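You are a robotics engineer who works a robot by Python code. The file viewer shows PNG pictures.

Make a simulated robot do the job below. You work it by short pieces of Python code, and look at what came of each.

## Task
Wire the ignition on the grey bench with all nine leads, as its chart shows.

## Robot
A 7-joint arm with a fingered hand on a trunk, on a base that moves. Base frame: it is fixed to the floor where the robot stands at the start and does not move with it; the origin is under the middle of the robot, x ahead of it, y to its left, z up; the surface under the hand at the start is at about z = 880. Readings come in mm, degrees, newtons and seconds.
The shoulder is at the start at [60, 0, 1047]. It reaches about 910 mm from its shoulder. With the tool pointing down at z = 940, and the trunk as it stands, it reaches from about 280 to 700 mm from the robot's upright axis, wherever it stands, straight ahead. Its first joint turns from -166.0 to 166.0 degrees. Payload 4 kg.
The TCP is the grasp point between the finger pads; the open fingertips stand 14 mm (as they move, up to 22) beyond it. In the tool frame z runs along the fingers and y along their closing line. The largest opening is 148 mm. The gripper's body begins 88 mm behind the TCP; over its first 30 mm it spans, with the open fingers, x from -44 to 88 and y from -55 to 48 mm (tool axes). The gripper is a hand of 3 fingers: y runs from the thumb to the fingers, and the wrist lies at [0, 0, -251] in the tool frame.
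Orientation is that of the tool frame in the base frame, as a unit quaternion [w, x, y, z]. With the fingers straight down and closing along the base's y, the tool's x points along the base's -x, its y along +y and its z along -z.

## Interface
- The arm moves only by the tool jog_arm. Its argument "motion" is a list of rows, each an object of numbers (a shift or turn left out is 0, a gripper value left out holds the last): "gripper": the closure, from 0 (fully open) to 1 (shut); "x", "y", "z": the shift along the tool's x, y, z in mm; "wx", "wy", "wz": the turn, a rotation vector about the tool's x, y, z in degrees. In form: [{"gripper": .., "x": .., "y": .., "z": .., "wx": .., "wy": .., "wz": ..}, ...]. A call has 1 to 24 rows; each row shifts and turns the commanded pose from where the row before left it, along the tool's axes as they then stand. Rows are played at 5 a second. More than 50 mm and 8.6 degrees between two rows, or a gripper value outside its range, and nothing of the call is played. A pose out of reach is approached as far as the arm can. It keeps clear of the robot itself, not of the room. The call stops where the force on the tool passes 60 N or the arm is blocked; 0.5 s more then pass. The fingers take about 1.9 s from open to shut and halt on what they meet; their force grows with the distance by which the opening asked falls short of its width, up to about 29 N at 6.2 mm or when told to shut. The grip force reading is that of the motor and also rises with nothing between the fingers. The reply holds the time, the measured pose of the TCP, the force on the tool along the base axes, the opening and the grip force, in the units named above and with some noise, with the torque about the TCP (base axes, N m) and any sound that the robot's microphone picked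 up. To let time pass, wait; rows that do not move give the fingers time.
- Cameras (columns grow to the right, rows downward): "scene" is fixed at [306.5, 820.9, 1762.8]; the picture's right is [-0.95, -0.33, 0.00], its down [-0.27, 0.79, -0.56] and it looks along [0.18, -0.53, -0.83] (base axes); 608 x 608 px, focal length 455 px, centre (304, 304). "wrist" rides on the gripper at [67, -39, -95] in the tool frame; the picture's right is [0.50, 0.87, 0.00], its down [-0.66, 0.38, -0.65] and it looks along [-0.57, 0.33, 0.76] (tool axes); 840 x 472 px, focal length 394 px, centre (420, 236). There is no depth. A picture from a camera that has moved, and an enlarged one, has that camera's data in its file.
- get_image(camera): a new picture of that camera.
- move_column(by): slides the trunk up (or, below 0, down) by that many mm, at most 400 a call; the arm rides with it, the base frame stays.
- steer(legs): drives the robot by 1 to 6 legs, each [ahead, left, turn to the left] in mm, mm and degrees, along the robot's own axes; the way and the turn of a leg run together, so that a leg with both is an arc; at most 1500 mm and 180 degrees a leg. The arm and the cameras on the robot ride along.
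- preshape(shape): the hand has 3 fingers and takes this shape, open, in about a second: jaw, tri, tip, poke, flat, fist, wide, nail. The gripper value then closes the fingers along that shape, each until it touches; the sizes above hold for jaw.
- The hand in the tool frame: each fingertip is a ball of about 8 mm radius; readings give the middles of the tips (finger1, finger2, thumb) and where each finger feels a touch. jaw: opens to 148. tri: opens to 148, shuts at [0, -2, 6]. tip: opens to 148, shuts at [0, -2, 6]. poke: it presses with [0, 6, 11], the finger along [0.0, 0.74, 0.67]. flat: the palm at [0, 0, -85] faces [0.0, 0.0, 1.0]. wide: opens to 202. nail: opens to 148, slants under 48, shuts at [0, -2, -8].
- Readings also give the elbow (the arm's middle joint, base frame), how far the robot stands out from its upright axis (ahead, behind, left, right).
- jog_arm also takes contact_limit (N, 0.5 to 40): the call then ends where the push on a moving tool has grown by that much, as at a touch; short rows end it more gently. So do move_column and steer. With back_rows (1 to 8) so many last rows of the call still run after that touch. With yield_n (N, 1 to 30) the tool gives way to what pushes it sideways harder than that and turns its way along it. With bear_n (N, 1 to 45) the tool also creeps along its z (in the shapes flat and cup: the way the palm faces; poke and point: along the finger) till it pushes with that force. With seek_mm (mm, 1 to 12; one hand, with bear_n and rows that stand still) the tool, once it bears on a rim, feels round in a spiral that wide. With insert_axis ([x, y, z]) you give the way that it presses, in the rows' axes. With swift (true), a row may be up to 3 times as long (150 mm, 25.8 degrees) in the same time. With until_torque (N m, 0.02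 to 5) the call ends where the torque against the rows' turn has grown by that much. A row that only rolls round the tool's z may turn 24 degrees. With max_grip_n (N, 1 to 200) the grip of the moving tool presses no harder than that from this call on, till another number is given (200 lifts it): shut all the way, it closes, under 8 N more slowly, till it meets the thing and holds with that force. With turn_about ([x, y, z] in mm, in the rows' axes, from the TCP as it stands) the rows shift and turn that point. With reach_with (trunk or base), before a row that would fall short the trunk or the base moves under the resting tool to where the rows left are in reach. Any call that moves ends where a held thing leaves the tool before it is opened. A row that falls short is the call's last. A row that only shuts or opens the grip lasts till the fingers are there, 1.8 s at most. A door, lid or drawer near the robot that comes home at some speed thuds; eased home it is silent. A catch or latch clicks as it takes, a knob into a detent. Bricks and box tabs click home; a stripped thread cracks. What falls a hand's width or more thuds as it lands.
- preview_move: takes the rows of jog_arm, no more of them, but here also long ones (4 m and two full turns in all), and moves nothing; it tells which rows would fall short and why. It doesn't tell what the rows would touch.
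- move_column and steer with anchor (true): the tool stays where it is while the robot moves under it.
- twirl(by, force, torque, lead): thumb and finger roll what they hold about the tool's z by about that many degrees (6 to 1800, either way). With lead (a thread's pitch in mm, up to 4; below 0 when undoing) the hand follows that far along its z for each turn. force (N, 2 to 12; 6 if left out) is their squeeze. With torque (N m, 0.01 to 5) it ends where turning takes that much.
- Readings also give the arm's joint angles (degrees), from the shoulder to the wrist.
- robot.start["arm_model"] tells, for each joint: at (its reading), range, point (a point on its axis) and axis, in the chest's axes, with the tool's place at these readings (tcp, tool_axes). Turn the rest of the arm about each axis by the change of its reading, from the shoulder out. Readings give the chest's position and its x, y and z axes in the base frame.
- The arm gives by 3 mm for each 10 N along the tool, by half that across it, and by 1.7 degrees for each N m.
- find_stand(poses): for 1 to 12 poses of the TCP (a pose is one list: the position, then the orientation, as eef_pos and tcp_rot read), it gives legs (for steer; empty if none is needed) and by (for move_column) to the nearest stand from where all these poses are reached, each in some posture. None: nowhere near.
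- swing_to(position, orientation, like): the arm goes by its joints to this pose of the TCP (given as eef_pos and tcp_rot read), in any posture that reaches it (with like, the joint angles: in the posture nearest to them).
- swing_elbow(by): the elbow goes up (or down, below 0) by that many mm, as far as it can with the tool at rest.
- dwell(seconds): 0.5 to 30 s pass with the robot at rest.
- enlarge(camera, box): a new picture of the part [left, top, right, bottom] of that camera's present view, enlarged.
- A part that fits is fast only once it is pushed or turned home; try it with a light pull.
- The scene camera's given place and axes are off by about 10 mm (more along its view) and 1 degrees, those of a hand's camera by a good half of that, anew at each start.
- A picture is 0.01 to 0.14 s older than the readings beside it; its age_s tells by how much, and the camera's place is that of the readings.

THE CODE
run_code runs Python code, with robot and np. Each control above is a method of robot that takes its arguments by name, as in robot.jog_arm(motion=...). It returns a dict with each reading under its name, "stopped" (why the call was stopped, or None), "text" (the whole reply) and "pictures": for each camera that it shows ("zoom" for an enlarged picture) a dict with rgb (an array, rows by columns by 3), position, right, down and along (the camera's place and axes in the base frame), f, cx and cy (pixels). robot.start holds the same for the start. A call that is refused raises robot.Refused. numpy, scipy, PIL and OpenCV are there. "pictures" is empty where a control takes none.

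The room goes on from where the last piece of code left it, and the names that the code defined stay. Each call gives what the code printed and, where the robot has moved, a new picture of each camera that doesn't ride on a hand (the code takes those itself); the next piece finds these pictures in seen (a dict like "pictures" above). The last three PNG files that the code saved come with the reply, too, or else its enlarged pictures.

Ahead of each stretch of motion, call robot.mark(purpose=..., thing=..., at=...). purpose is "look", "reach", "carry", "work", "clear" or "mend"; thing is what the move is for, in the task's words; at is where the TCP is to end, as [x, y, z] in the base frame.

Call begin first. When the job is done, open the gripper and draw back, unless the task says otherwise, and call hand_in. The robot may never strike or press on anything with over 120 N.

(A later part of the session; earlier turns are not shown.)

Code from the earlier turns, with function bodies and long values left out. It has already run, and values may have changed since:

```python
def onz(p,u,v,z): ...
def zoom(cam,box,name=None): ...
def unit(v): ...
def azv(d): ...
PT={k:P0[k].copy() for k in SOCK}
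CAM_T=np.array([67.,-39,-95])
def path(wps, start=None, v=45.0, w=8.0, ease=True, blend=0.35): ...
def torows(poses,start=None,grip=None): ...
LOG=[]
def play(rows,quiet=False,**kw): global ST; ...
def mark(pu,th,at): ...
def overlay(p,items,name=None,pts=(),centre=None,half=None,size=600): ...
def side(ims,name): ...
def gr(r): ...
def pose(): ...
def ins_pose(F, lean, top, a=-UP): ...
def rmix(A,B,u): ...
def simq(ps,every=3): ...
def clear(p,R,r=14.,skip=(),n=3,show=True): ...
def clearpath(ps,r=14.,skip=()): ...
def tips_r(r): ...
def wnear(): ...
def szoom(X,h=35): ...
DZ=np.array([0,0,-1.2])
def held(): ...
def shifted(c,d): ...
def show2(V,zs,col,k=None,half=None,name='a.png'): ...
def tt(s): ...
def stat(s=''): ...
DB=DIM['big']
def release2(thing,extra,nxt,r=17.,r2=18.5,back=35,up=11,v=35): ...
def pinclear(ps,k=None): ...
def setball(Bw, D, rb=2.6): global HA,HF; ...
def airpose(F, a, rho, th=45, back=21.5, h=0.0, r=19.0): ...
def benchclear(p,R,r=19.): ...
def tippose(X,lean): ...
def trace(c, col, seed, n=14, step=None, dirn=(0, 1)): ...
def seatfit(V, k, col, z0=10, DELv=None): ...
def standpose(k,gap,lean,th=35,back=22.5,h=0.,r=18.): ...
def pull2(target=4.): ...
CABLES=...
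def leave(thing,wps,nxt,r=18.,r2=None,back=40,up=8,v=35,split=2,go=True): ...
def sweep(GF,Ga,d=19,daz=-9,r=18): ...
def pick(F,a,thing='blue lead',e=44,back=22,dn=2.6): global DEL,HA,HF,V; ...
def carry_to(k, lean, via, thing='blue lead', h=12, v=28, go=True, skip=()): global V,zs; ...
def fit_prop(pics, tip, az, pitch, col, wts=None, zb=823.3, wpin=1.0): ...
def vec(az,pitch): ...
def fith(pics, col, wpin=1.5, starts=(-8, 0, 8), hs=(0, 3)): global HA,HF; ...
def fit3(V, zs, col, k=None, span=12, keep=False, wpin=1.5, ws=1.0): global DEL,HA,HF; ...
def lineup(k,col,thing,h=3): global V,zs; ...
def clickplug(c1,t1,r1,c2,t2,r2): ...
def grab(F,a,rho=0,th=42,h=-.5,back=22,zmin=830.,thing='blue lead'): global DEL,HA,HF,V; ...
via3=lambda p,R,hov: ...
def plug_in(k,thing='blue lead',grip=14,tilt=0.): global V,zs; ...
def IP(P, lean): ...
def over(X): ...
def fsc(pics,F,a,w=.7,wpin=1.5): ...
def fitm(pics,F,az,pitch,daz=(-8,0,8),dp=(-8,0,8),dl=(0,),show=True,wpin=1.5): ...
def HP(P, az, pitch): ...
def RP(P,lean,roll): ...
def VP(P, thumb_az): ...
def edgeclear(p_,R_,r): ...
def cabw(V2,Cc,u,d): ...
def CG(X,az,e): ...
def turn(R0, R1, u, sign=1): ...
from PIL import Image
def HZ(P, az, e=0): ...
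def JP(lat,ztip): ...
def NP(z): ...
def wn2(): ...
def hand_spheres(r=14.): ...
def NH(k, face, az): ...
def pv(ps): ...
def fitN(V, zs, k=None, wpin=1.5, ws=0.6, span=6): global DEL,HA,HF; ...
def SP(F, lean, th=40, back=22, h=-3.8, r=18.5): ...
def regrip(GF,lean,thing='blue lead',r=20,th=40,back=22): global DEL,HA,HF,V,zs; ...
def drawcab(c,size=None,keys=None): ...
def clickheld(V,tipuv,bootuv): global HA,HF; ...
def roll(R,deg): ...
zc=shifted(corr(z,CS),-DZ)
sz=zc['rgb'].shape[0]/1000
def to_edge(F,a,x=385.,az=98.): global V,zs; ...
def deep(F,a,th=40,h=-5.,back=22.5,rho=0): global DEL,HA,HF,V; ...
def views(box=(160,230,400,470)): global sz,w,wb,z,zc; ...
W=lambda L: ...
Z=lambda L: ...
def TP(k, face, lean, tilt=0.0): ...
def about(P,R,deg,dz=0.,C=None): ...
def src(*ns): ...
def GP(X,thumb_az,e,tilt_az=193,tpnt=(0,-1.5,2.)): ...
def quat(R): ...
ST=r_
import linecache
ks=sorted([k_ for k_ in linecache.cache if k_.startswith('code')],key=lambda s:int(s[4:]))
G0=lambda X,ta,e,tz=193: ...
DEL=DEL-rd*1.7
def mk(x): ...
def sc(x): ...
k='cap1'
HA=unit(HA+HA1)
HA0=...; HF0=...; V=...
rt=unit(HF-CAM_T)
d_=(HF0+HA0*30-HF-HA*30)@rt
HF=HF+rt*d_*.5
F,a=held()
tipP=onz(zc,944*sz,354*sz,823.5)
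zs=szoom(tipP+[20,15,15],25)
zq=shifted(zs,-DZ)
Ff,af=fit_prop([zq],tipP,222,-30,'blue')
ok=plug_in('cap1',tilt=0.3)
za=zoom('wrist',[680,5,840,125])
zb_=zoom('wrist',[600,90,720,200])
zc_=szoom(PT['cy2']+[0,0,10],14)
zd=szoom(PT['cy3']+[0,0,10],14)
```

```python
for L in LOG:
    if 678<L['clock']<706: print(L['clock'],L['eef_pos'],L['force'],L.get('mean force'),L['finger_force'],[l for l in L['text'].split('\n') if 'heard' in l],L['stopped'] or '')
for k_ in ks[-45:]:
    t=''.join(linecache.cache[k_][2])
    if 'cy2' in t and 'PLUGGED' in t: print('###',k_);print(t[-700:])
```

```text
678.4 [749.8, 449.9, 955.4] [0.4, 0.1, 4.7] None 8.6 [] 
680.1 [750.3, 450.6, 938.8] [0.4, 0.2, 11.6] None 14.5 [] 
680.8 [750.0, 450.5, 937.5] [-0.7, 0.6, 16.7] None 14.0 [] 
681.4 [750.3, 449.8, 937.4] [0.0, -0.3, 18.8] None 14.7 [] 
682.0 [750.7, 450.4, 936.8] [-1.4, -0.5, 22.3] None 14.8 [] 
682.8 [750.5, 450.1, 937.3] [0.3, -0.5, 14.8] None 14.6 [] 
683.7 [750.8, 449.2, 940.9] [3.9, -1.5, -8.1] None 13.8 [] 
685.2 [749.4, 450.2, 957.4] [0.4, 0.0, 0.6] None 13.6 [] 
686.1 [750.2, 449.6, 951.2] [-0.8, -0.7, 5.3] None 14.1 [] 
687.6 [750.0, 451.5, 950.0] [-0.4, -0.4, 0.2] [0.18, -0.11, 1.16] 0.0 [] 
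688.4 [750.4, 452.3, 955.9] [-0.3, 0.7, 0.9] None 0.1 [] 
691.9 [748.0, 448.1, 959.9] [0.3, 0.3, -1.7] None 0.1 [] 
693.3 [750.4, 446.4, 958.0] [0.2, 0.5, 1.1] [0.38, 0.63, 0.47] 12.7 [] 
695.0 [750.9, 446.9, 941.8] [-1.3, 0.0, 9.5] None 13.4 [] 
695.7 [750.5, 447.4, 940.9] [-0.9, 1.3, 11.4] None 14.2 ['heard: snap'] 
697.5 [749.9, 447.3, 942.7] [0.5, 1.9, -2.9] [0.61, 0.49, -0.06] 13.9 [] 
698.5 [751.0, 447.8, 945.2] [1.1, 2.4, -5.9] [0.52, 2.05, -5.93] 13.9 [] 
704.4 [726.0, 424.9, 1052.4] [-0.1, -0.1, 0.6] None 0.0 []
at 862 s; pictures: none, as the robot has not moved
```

```python
GF,Ga=np.array([325,219,830.]),vec(208,-15)
CABLES['blue1']=[[575,421,962],[573,413,995],[562,392,1020],[545,360,1025],[515,320,1010],[475,290,965],[430,265,900],[385,247,850],[357,236,839]]
p,R=pose();g=airpose(GF,Ga,0,th=44,h=-4.5,back=22.5,r=18.5);pre=(g[0]+azv(208)*8+[0,0,32],g[1]);clear(*g,19,n=3)
ps0=[(p+[0,0,-.3],R),(p+azv(150)*1+[0,0,0],R),(p+azv(150)*4+[0,0,1],R),(p+azv(150)*13+[0,0,2],R)]
wps=[(p+azv(150)*27+[0,0,3],R),(p+azv(150)*70+[0,0,8],R),(np.array([410,415,948.]),rmix(R,g[1],.38)),(np.array([335,315,922.]),rmix(R,g[1],.75)),(pre[0]+[-14,8,25],g[1]),pre]
ps=path(wps,start=ps0[-1],v=28,w=7.5);clearpath(ps0+ps,16.5,skip=('plug cap1','tcap1'));simq(ps,3);t=pv(ps0+ps[:18]);print(t,len(ps))
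if 'every row' in t and min(clear(*q_,17,skip=('plug cap1','tcap1'),show=False) for q_ in ps)>8:
    mark('clear','blue lead',ps[3][0]);r_=play(torows(ps0+ps[:4],grip=gr(16.8)),quiet=True);stat('left')
    if not r_['stopped']:
        ps=path(wps[2:],v=28,w=7.5);n_=len(ps)-3
        mark('reach','blue lead (free end, for cylinder 1)',g[0]);r_=play(torows(ps[:n_],grip=gr(18.5)),quiet=True);stat('near');print(pose()[0],ST['joint angles'])
        views((180,230,420,470));zs=szoom(GF,30);zq=shifted(zs,-DZ);overlay(zq,[(GF,Ga,DB)],'a.png',centre=GF,half=60)
```

```text
[(12.4, 'cable blue1', 'f2-tip'), (116.1, 'cable blue4', 'wrist'), (129.9, 'cable green', 'wrist')]
clearance [2, 4, 7, 11, 18, 40, 63, 75, 80, 83, 81, 76, 69, 64, 61, 57, 52, 50, 44, 32, 26]
[(2.5, 'plug cap4', 'f2-tip'), (3.0, 'cable blue4', 'f2-tip'), (4.0, 'cable blue5', 'f1-tip')]
[545.2 436.8 949.9] [-69.  50. -40.  94.  -3.  33.  67.] 0.0 elbow [ 170.6  420.4 1343.3] wrist [ 426.7  503.4 1160.9] cam [ 495.3  534.9 1003.9]
[475.7 444.5 952.6] [-71.  42. -36. 103.  -3.  35.  62.] 0.0 elbow [ 147.4  399.  1379.2] wrist [ 382.4  500.8 1178.7] cam [ 425.   537.8 1013.9]
[409.1 408.1 945.9] [-60.  33. -24. 111.   1.  40.  40.] 0.0 elbow [ 166.5  345.2 1414.3] wrist [ 378.5  450.9 1191.3] cam [ 361.8  491.2 1022.7]
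[359.9 348.3 930.6] [-47.  30. -17. 117.   5.  44.  18.] 0.0 elbow [ 191.4  309.7 1422.6] wrist [ 388.5  389.9 1176.5] cam [ 321.   423.4 1019.4]
[328.5 279.4 911.9] [-35.  34. -14. 119.   5.  51.  -3.] 0.0 elbow [ 229.7  288.7 1409.3] wrist [ 412.1  329.9 1143.1] cam [ 301.7  348.4 1009.6]
[330.1 225.9 880.1] [-27.  42. -13. 115.   2.  54. -15.] 0.0 elbow [ 276.8  278.9 1374.1] wrist [ 444.3  286.6 1095.3] cam [312.3 292.3 981.6]
[333.9 223.7 873.4] [-26.  43. -13. 114.   2.  53. -15.] 0.0 elbow [ 282.2  279.1 1368.4] wrist [ 448.   284.4 1088.5] cam [316.1 290.2 974.9]
every row is in reach 17
left 864.6 [[14.3, 7.9, 6.0], [-14.3, 8.6, 5.4], [-0.5, -16.8, 6.1]] [None, None, None] w 17.5 gf 0.0 F [-1.3, 0.5, 0.9] Tz [950.8 955.1 942.2]  
near 867.2 [[15.0, 9.2, 5.4], [-15.9, 8.6, 5.8], [0.5, -17.9, 5.8]] [None, None, None] w 21.0 gf 0.0 F [0.0, 0.5, 0.2] Tz [894.6 895.7 906.9]  
[324.1 254.4 904.1] [-30.2, 35.5, -11.7, 119.0, 2.7, 52.4, -7.3]
at 867 s; pictures: scene, b.png, c.png, a.png
```

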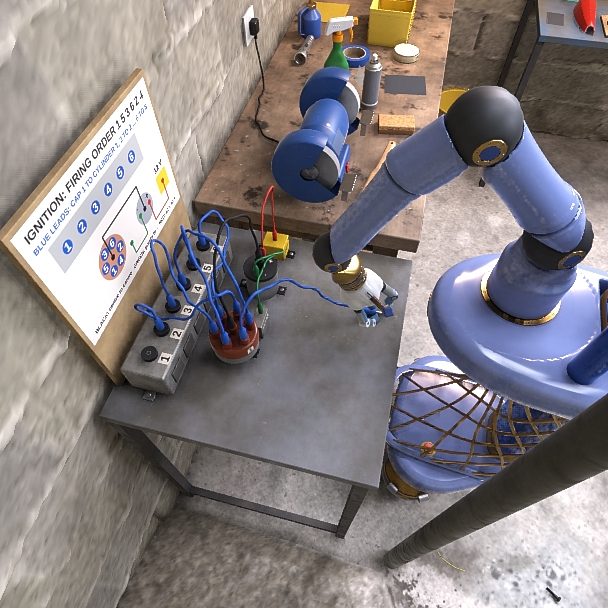

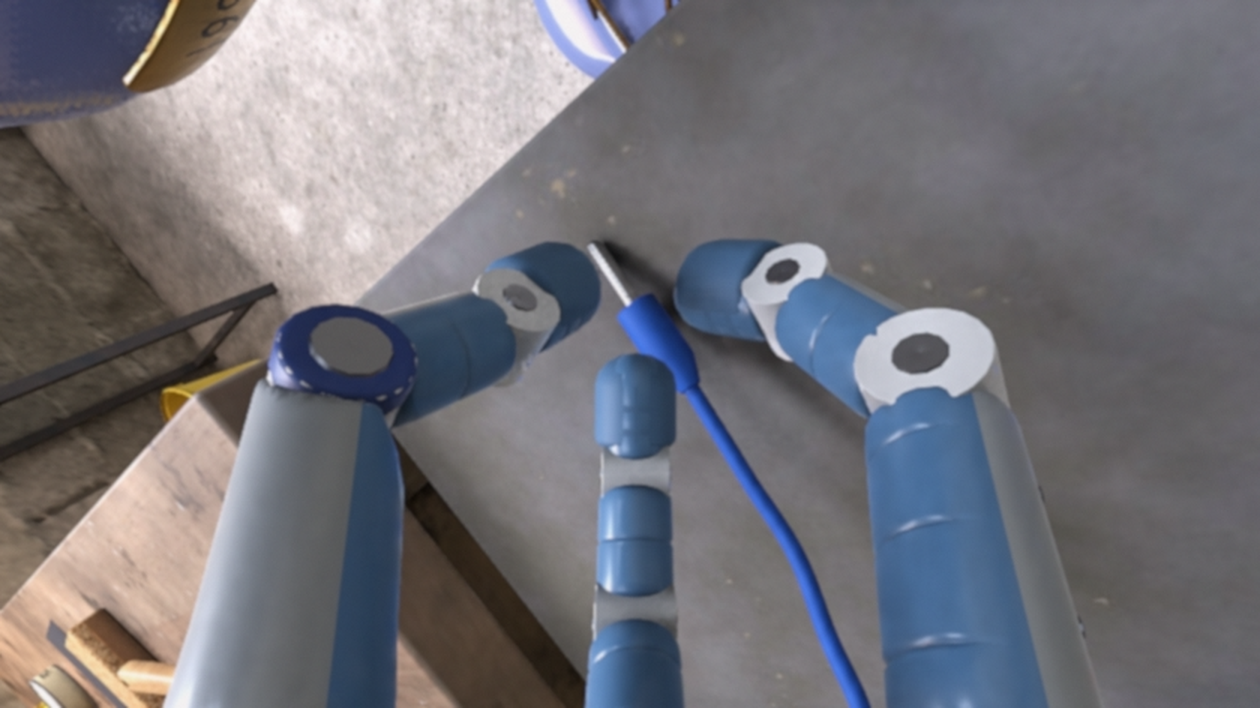

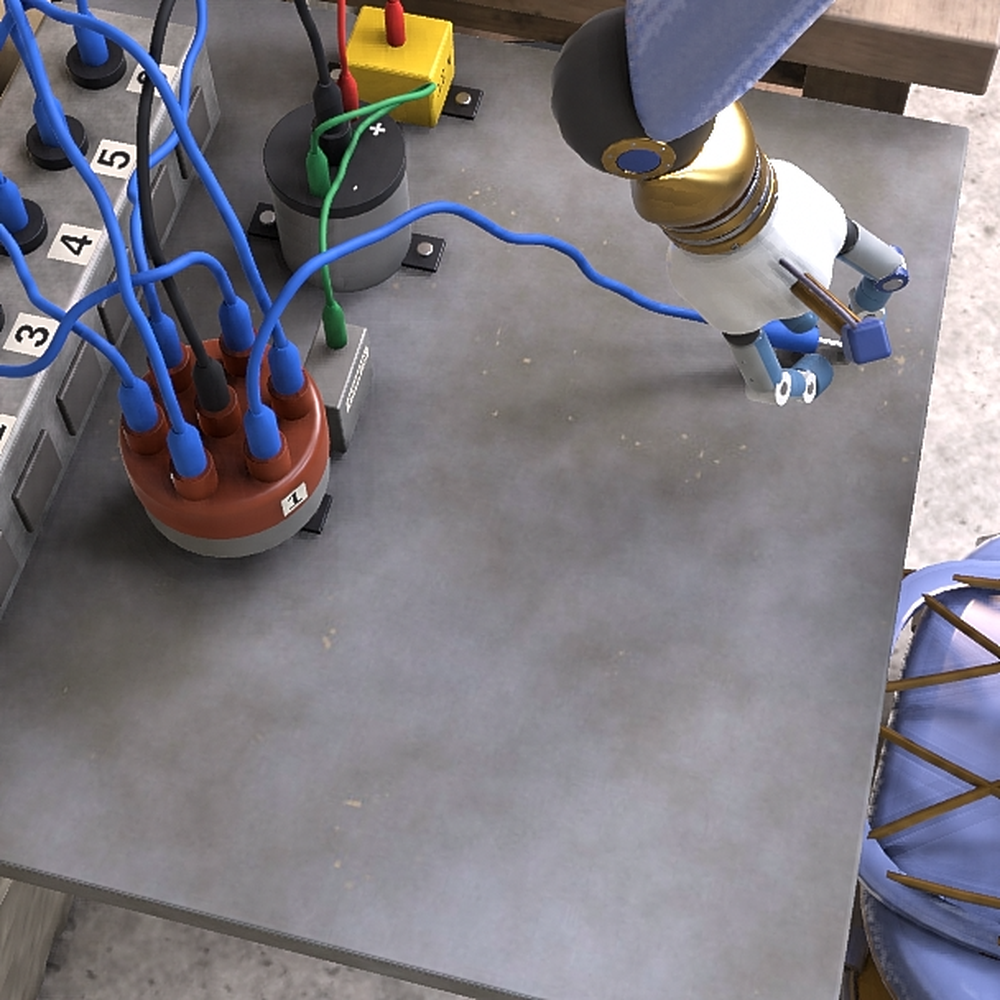

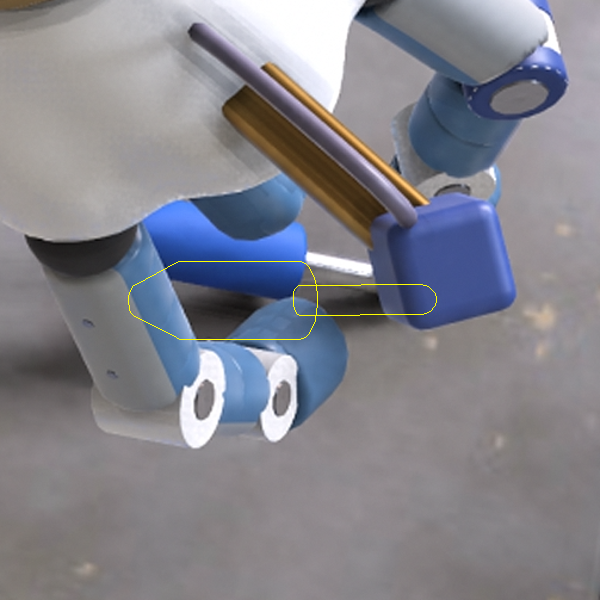

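```python
V=wnear();F,a=fit_prop([V,zq],np.array([302,205,823.]),198,-18,'blue');side([overlay(q,[(F,a,DB)],centre=F,half=45) for q in(V,zq)],'b.png')
if np.linalg.norm(F-GF)<20:
    GF,Ga=F.copy(),a.copy();azp=np.degrees(np.arctan2(Ga[1],Ga[0]));g=airpose(GF,Ga,0,th=43,h=-4.6,back=22.,r=18.5);pre=(g[0]+azv(azp)*7+[0,0,28],g[1])
    ps=path([(pre[0]+[-6,6,18],g[1]),pre],v=20,w=6);r_=play(torows(ps),quiet=True);stat('pre')
    V=wnear();zs=szoom(GF,30);zq=shifted(zs,-DZ)
    F,a=fit_prop([V,zq],GF+Ga*27,azp,np.degrees(np.arcsin(Ga[2])),'blue');side([overlay(q,[(F,a,DB)],centre=F,half=45) for q in(V,zq)],'a.png')
```

```text
blue face [329.  212.3 831.4] az 197.9 pitch -17.3 scores [3.03, 3.09, 3.09]
pre 868.6 [[15.0, 9.2, 5.4], [-15.9, 8.6, 5.8], [0.5, -17.9, 5.8]] [None, None, None] w 21.0 gf 0.0 F [0.3, 0.4, -0.2] Tz [861.6 861.4 874.7]  
blue face [329.4 212.  831.8] az -162.2 pitch -18.2 scores [3.51, 3.5, 1.5]
at 869 s; pictures: scene, b.png, a.png
```

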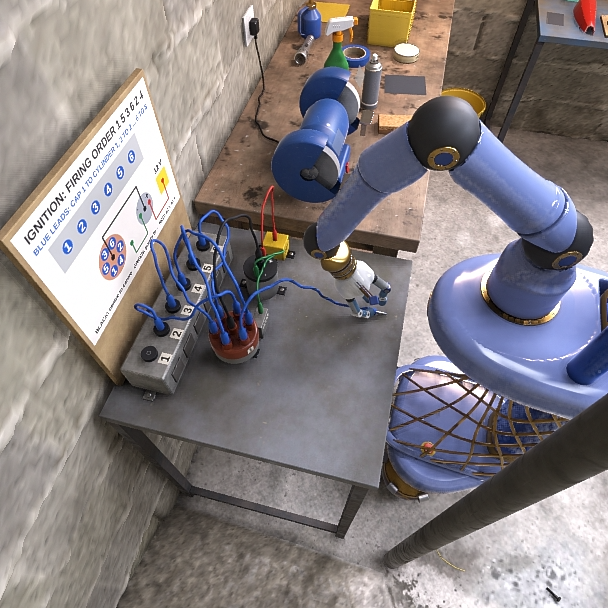

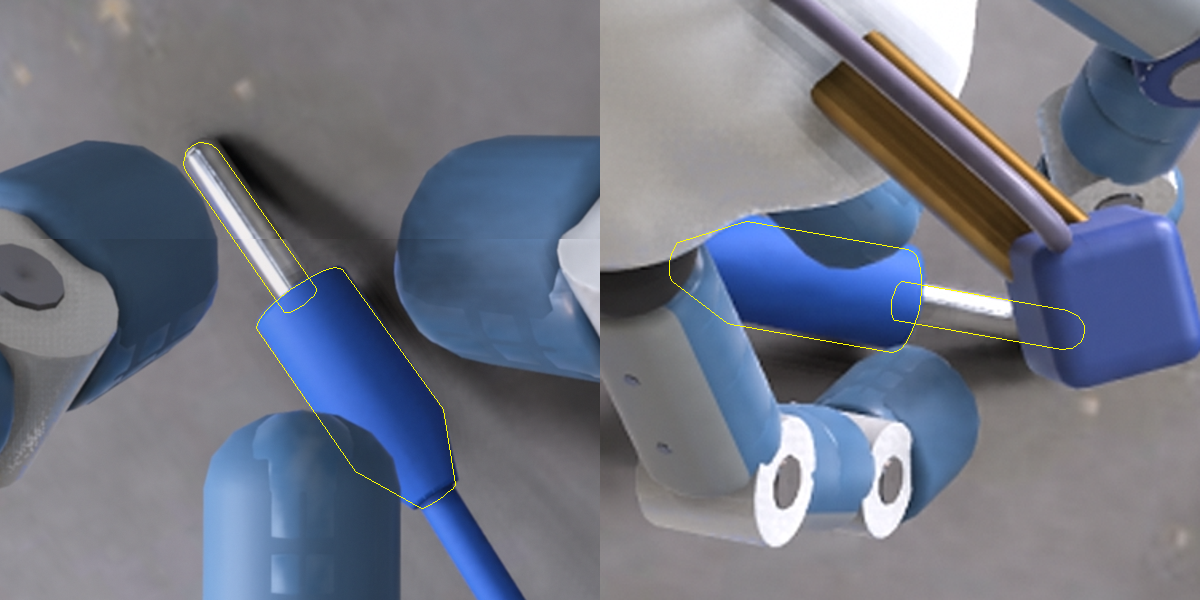

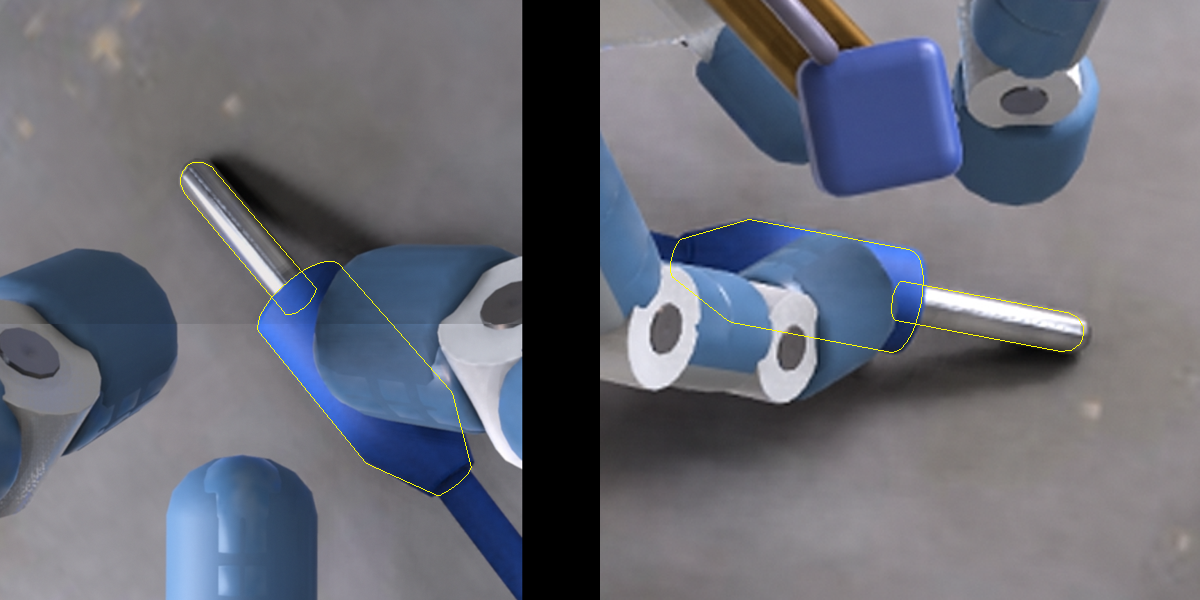

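```python
GF,Ga=F+a*.4,a.copy();g=airpose(GF,Ga,0,th=47,h=-5,back=21.5,r=18.5);print((g[0]+np.array(ST['fingertips'])@g[1].T)[:,2].round(1))
ps=path([(g[0]+azv(198)*4+[0,0,15],g[1])],v=10,w=4);play(torows(ps),quiet=True)
h_=deep(GF,Ga,th=47,h=-5,back=21.5)
k='cy1';CABLES.pop('blue1',None);HF0,HA0=HF.copy(),HA.copy()
for th_ in(42,35,29):
    HA=np.array([0.04,-np.sin(np.radians(th_)),np.cos(np.radians(th_))]);HF=HF0-HA0*21.5+HA*21.5
    for lean in(170,180,190,200,210):
        g=ins_pose(PT[k]-DEL,lean,'thumb');print(th_,lean,np.linalg.norm(g[0]-251*g[1][:,2]-[49,172,1146]).round(),end=' ');clear(*g,r=14,n=3,skip=('t'+k,'block'))
HF,HA=HF0,HA0
```

```text
[834.2 834.1 845.2]
in 870.7 [[15.0, 9.2, 5.4], [-15.9, 8.6, 5.8], [0.5, -17.9, 5.8]] [None, None, None] w 21.0 gf 0.1 F [0.1, 0.2, 0.2] Tz [835.3 835.3 846.4]  
shut 871.9 [[12.8, 6.0, 4.7], [-13.4, 6.2, 5.6], [0.4, -13.0, 4.3]] [[8.8, 6.1, 3.8], [-7.2, 7.0, 5.2], [-0.6, -9.9, 11.6]] w 16.7 gf 8.8 F [-0.8, -0.9, 0.9] Tz [838.1 837.3 846.5]  
held: h 0.9 side 0.3 theta 48.7 yaw 1.0 grip 21.2 scores [1.76, 1.71, 1.18, 1.7, 1.67, 1.76]
42 170 646.0 [(22.5, 'plug cy2', 'f2-tip'), (24.8, 'cable blue2', 'f2-mid'), (32.2, 'tcy2', 'f2-tip')]
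42 180 627.0 [(20.8, 'plug cy2', 'f2-mid'), (20.9, 'cable blue2', 'f2-mid'), (31.6, 'tcy2', 'f2-tip')]
42 190 613.0 [(15.1, 'cable blue2', 'palm'), (15.9, 'cable blue5', 'wrist'), (18.7, 'plug cy2', 'f2-mid')]
42 200 606.0 [(-5.2, 'cable blue5', 'wrist'), (1.5, 'cable blue2', 'palm'), (18.4, 'plug cy2', 'f2-mid')]
42 210 605.0 [(-27.1, 'cable blue5', 'wrist'), (-8.8, 'cable blue2', 'palm'), (7.5, 'cable blue4', 'wrist')]
35 170 663.0 [(21.8, 'plug cy2', 'f2-tip'), (22.9, 'cable blue2', 'f2-mid'), (32.0, 'tcy2', 'f2-tip')]
35 180 647.0 [(18.8, 'cable blue2', 'f2-mid'), (20.2, 'plug cy2', 'f2-mid'), (31.6, 'tcy2', 'f2-tip')]
35 190 635.0 [(14.2, 'cable blue2', 'f2-mid'), (19.3, 'plug cy2', 'f2-mid'), (26.8, 'cable blue5', 'wrist')]
35 200 629.0 [(8.1, 'cable blue5', 'wrist'), (9.5, 'cable blue2', 'thumb-palm'), (20.3, 'plug cy2', 'f2-mid')]
35 210 629.0 [(-5.5, 'cable blue5', 'wrist'), (-5.1, 'cable blue2', 'thumb-palm'), (22.4, 'cable blue4', 'wrist')]
29 170 680.0 [(20.6, 'cable blue2', 'f2-mid'), (21.2, 'plug cy2', 'f2-tip'), (31.8, 'tcy2', 'f2-tip')]
29 180 666.0 [(16.3, 'cable blue2', 'f2-mid'), (20.0, 'plug cy2', 'f2-mid'), (31.6, 'tcy2', 'f2-tip')]
29 190 657.0 [(12.1, 'cable blue2', 'f2-mid'), (20.2, 'plug cy2', 'f2-mid'), (32.0, 'tcy2', 'f2-tip')]
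29 200 652.0 [(10.2, 'cable blue2', 'f2-mid'), (22.1, 'plug cy2', 'f2-mid'), (24.5, 'cable blue5', 'wrist')]
29 210 652.0 [(0.3, 'cable blue2', 'thumb-palm'), (14.1, 'cable blue5', 'wrist'), (25.4, 'plug cy2', 'f2-mid')]
at 872 s; pictures: scene, a.png
```

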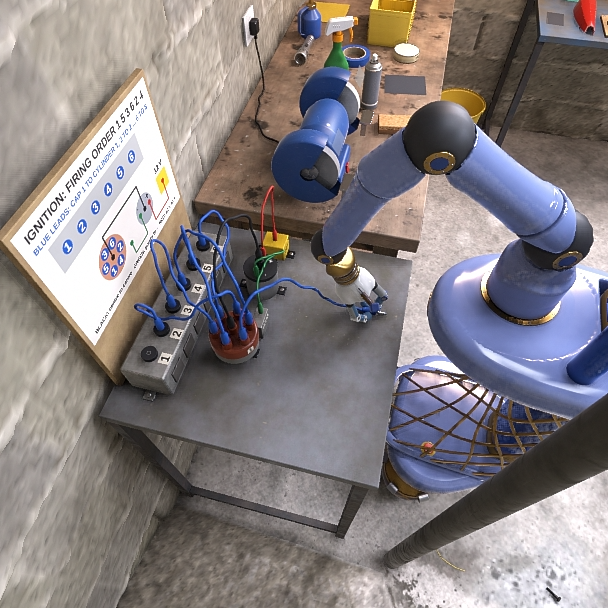

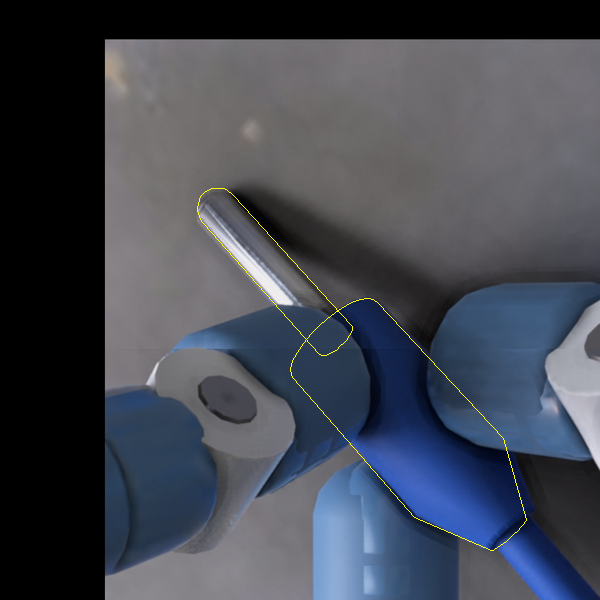

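```python
mark('mend','blue lead (grip too shallow)',airpose(GF,Ga,0,th=42,h=-5,back=21.5,r=18.5)[0])
play([dict(gripper=gr(18.5)),dict(),dict(),dict()],quiet=True);stat('open')
V=wnear();zs=szoom(GF,30);zq=shifted(zs,-DZ)
F,a=fit_prop([V,zq],GF+Ga*27,198,-17,'blue');side([overlay(q,[(F,a,DB)],centre=F,half=45) for q in(V,zq)],'a.png')
```

```text
open 873.3 [[16.1, 7.3, 5.7], [-14.8, 7.3, 5.0], [-0.3, -15.8, 4.1]] [None, None, None] w 21.0 gf 0.1 F [0.5, 0.2, 0.6] Tz [835.9 836.6 847.1]  
blue face [329.4 212.5 831.7] az 200.0 pitch -18.0 scores [3.08, 3.08, 3.04]
at 873 s; pictures: scene, a.png
```

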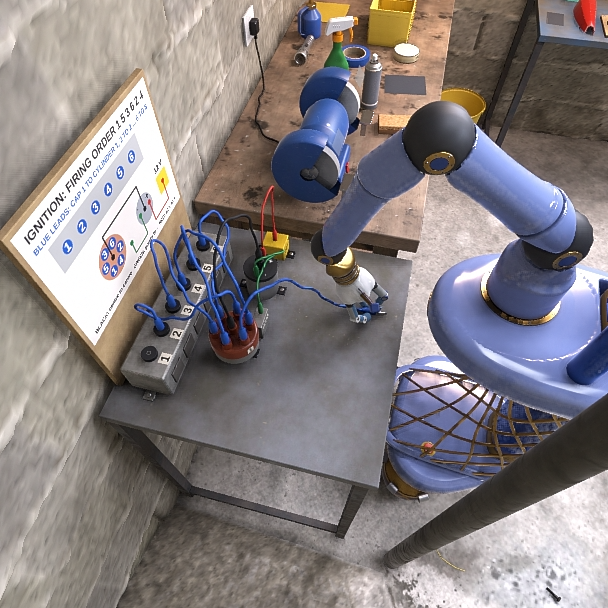

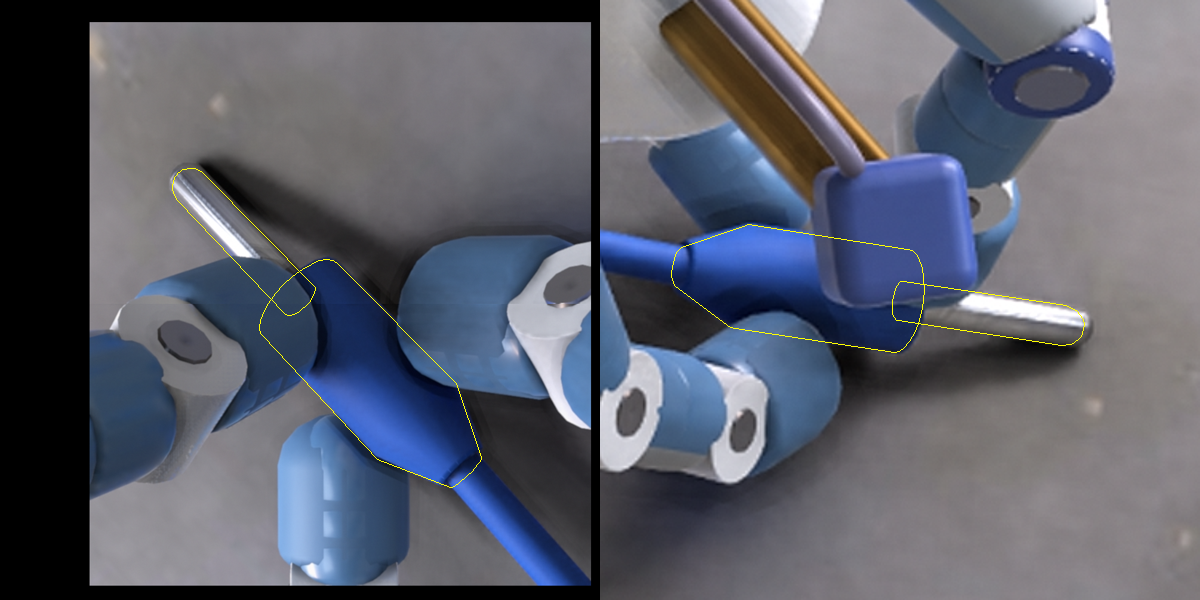

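```python
GF,Ga=F+a*.7,a.copy()
g=airpose(GF,Ga,0,th=41.5,h=-5.6,back=21.5,r=18.5);print((g[0]+np.array(tips_r(18.5))@g[1].T)[:,2].round(1))
r_=play(torows(path([g],v=3,w=3),grip=gr(19.5))+[dict()],quiet=True,contact_limit=4);stat('in')
play([dict(gripper=gr(13.)),dict(),dict()],quiet=True,max_grip_n=9);stat('shut')
p,R=pose();DEL=DZ.copy();HF=R.T@(GF-p);HA=R.T@Ga
V=wnear();h_=fith([V],'blue',hs=(-4,-1));show2(V,None,'blue')
```

```text
[832.8 832.8 846.9]
in 874.6 [[16.0, 8.1, 6.3], [-16.5, 8.8, 6.4], [-0.3, -18.7, 5.3]] [None, None, None] w 22.2 gf 0.0 F [-0.3, -0.8, 0.7] Tz [832.3 831.7 846.7]  
shut 875.7 [[12.6, 6.7, 5.2], [-13.2, 6.9, 5.4], [-0.4, -12.9, 5.5]] [[7.2, 6.2, 5.1], [-8.4, 6.5, 7.0], [-0.9, -8.2, 9.0]] w 16.1 gf 8.9 F [-0.1, 0.0, -0.1] Tz [834.1 833.8 843.8]  
held: h -1.0 side 0.3 theta 47.1 yaw 2.9 grip 19.1 scores [1.8, 1.81, 1.81, 1.81, 1.81, 1.8]
at 876 s; pictures: scene, a.png
```

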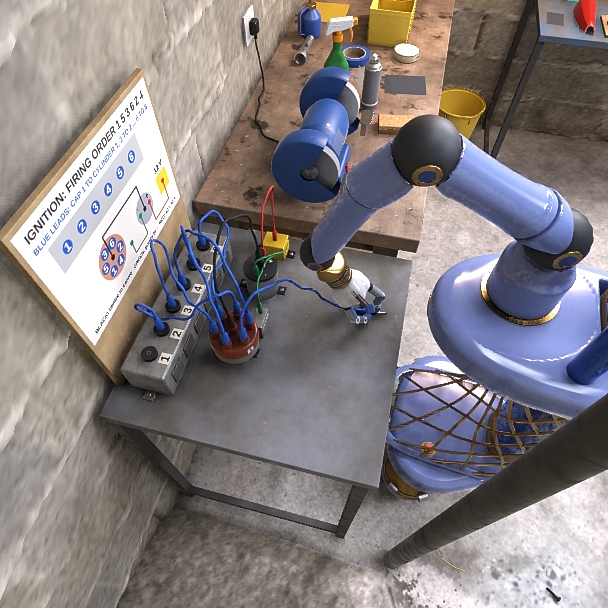

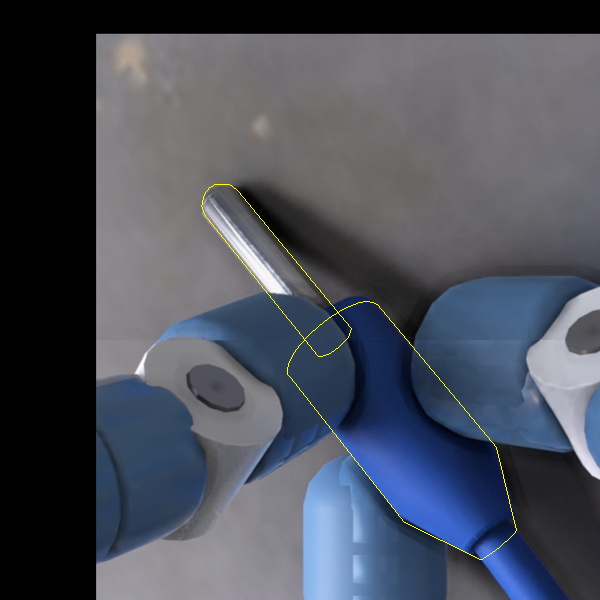

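```python
p,R=pose()
wps=[(p+[-3,0,32],R),G0([362,330,900],188,86,20),G0([392,475,920],174,72,175),G0([490,580,935],168,60,168),G0([610,590,968],174,55,174),G0([705,555,1000],184,54,184)]
ps=path(wps,v=30,w=6);clearpath(ps,14);pinclear(ps);simq(ps,3);print(pv(ps))
print([int(np.linalg.norm(p_+R_@(HF-HA*37)-[575,421,962])) for p_,R_ in ps])
print([int(np.linalg.norm(p_-251*R_[:,2]-[49,172,1146])) for p_,R_ in ps])
```

```text
clearance [118, 129, 146, 158, 169, 166, 161, 158, 155, 150, 145, 140, 133, 127, 126, 124, 121, 112, 100, 93, 87, 73, 64, 65, 68]
[(64.2, 'cable blue2', 'f2-mid'), (73.3, 'block', 'thumb-tip'), (81.7, 'cable blue5', 'f2-palm')]
pin clearance [202, 212, 237, 230, 222, 214, 200, 189, 179, 174, 169, 163, 156, 150, 149, 147, 143, 137, 132, 110, 85, 61, 45, 42, 44]
[343.2 217.4 856.8] [-22.  46. -13. 112.   6.  53. -14.] 0.0 elbow [ 299.7  267.1 1354.1] wrist [ 463.3  260.3 1073. ] cam [334.2 285.1 958.7]
[351.8 273.5 886.9] [-29.  35. -12. 120.  10.  43.  -5.] 0.0 elbow [ 249.5  273.2 1400.6] wrist [ 423.2  295.8 1126.5] cam [326.3 338.  988. ]
[365.7 347.2 902. ] [-41.  29. -14. 125.  13.  29.  11.] 0.0 elbow [ 201.5  295.1 1423.4] wrist [ 372.5  352.9 1152.8] cam [322.1 411.6 996.8]
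[383.5 433.1 914.2] [-64.  32. -25. 121.  11.  22.  35.] 0.0 elbow [ 151.5  351.  1415.9] wrist [ 332.7  437.3 1160. ] cam [328.4 502.9 998.7]
[423.6 508.8 924.8] [-79.  42. -36. 108.  10.  25.  52.] 0.0 elbow [ 117.5  411.4 1377. ] wrist [ 331.   521.4 1157.8] cam [362.  585.  998.6]
[486.5 569.4 935.3] [-79.  54. -41.  88.  10.  34.  59.] 0.0 elbow [ 126.4  451.8 1322.2] wrist [ 367.   592.7 1154.8] cam [420.6 650.5 999.5]
[568.4 586.5 956.6] [-70.  60. -40.  71.   9.  38.  55.] 0.0 elbow [ 174.5  451.6 1291.9] wrist [ 432.   605.7 1166.4] cam [ 493.9  664.7 1014.7]
[651.5 574.7 982. ] [-58.  63. -36.  58.   9.  39.  43.] 0.0 elbow [ 233.8  425.1 1276.2] wrist [ 506.   578.8 1186.5] cam [ 566.6  644.1 1036.8]
[ 705.  555. 1000.] [-48.  64. -30.  48.  10.  41.  31.] 0.0 elbow [ 275.7  394.9 1264.3] wrist [ 557.8  544.7 1203.1] cam [ 613.1  615.7 1053.9]
every row is in reach
[309, 296, 277, 259, 242, 225, 210, 196, 185, 178, 173, 167, 162, 159, 161, 163, 163, 161, 163, 168, 173, 179, 188, 197, 202]
[429, 420, 407, 394, 382, 374, 370, 372, 378, 388, 404, 424, 449, 475, 503, 527, 547, 563, 578, 593, 604, 613, 622, 629, 633]
at 876 s; pictures: scene
```

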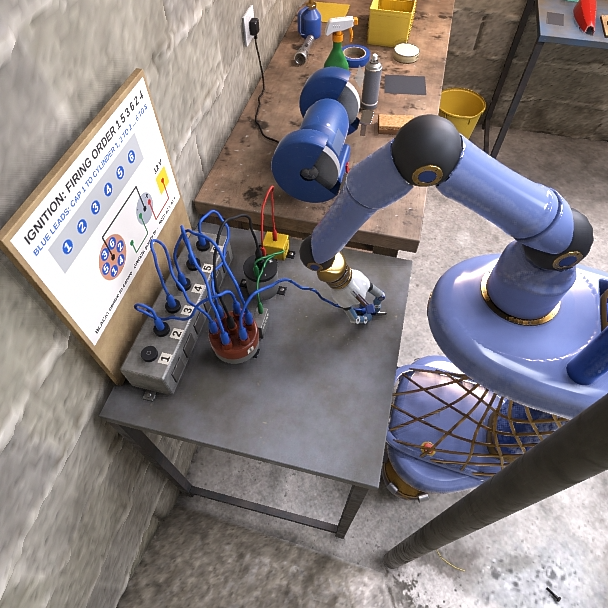

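```python
wps=[(p+[-3,0,32],R),G0([350,335,898],188,86,20),G0([378,485,918],174,74,175),G0([485,592,935],168,61,168),G0([545,598,950],170,58,170)]
ps=path(wps,v=30,w=6);t=pv(ps);print(t)
if 'every row' in t:
    mark('carry','blue lead (to cylinder 1)',PT['cy1']+[0,0,60]);play(torows(ps),quiet=True);stat('half');print(ST['joint angles'])
    V=wnear();views((110,220,350,460));fith([V],'blue',starts=(-8,0,8,14),hs=(-3,-1));show2(V,None,'blue')
```

```text
every row is in reach
half 880.3 [[12.4, 7.0, 5.1], [-13.2, 6.9, 5.4], [-0.6, -11.8, 3.8]] [[7.4, 6.6, 4.4], [-7.2, 8.5, 4.6], [-1.1, -6.2, 8.0]] w 16.3 gf 8.8 F [0.1, -0.2, 0.1] Tz [950.5 950.2 941.6]  
[-72.6, 59.9, -39.5, 71.7, 7.3, 39.9, 59.6]
held: h -2.9 side 1.2 theta 32.4 yaw 2.3 grip 19.3 scores [0.67, 1.38, 1.42, 1.44, 1.43, 1.46, 1.48, 1.42]
at 880 s; pictures: scene, b.png, c.png, a.png
```

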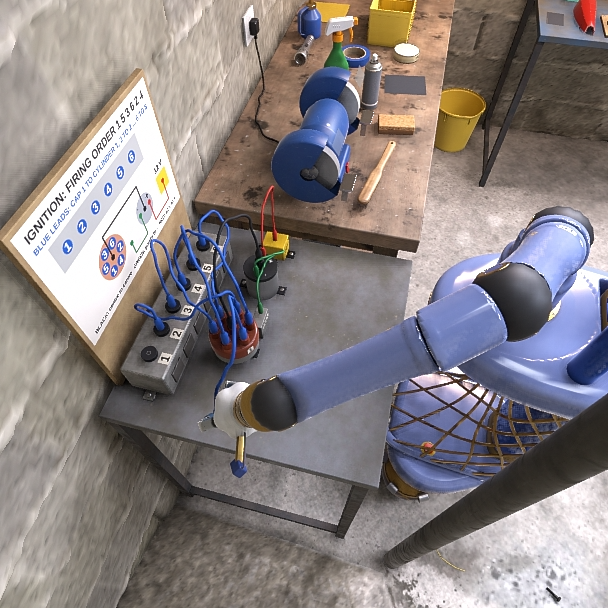

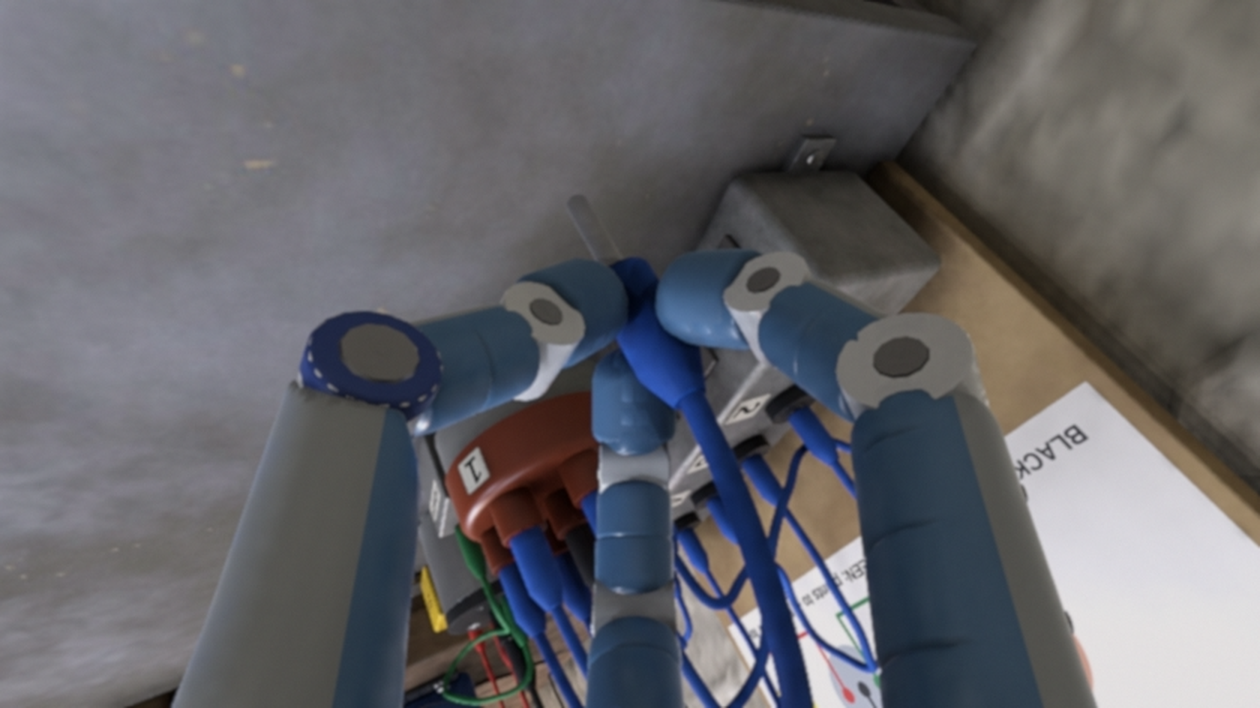

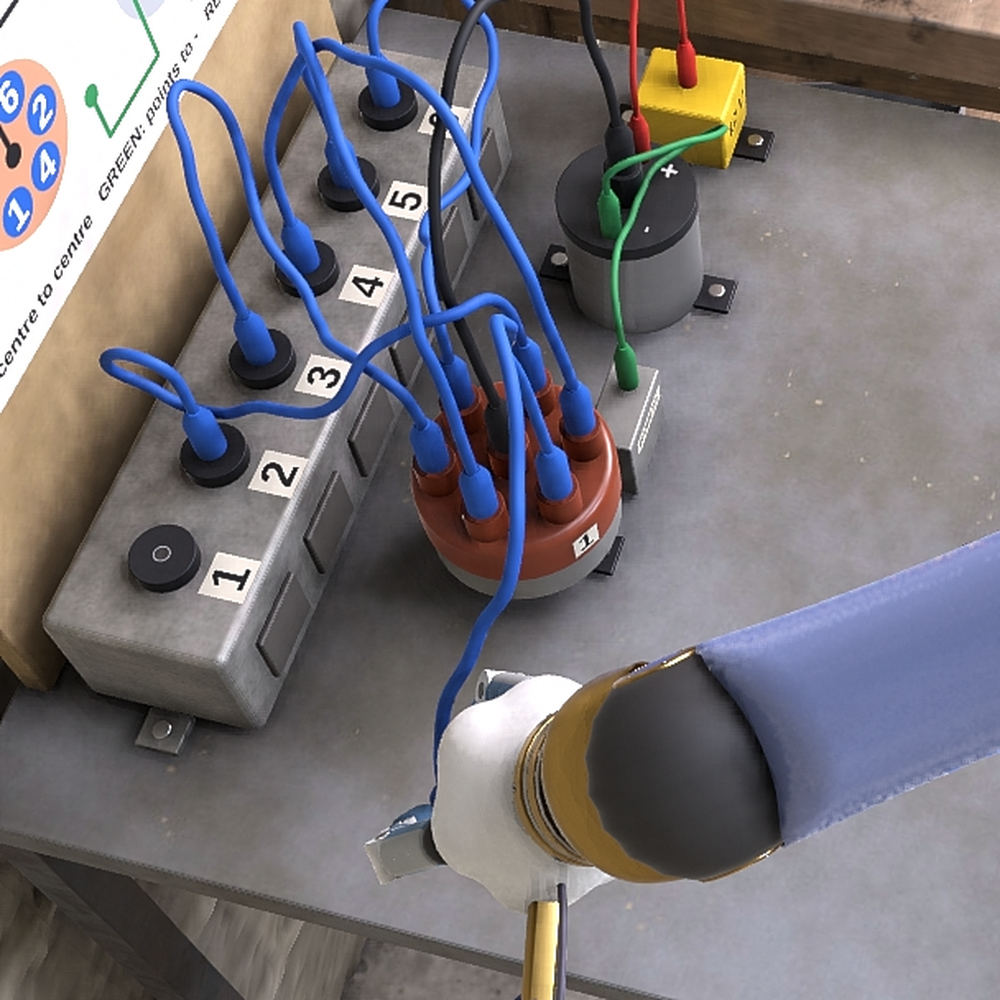

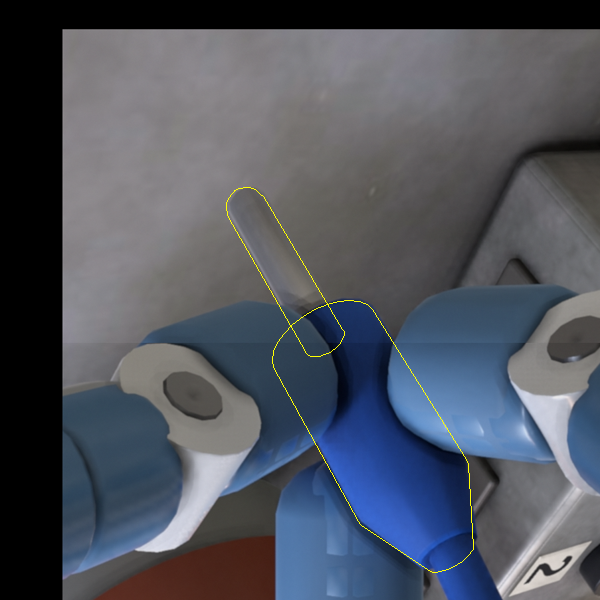

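```python
lean=184;hov=TP(k,39,lean,1.5);print(hov[0],[int(np.linalg.norm(x[0]-251*x[1][:,2]-[49,172,1146])) for x in(hov,TP(k,0,lean,1.5))])
wps=[G0([640,585,972],175,57,175),(hov[0]+azv(140)*30+[0,0,8],hov[1])]
ps=path(wps,v=26,w=5);clearpath(ps,14);pinclear(ps);t=pv(ps+[hov,TP(k,-6,lean,1.5)]);print(t)
if 'every row' in t:
    play(torows(ps),quiet=True);stat('near');print(ST['joint angles'])
    V=wnear();views((90,240,290,440));fith([V],'blue',starts=(-8,0,8),hs=(-3,-1));show2(V,None,'blue')
```

```text
[744.7 511.2 974. ] [647, 646]
clearance [114, 103, 95, 89, 76, 64, 54, 52, 55, 52]
[(52.3, 'tcy1', 'thumb-tip'), (55.5, 'cable blue2', 'f2-tip'), (57.5, 'block', 'thumb-tip')]
pin clearance [141, 122, 100, 79, 58, 38, 23, 23, 23, 19]
every row is in reach
near 883.0 [[12.3, 7.3, 4.0], [-13.2, 6.9, 5.4], [-0.6, -11.8, 3.8]] [[6.6, 6.9, 4.3], [-8.9, 7.6, 5.6], [-1.1, -6.2, 8.5]] w 16.6 gf 9.1 F [-0.4, -0.1, 0.1] Tz [982.5 982.1 972.5]  
[-42.1, 66.9, -25.0, 43.1, 7.5, 42.3, 25.0]
held: h -2.1 side 0.9 theta 34.3 yaw 2.6 grip 19.5 scores [1.76, 1.75, 1.75, 1.73, 1.66, 1.65]
at 884 s; pictures: scene, b.png, c.png, a.png
```

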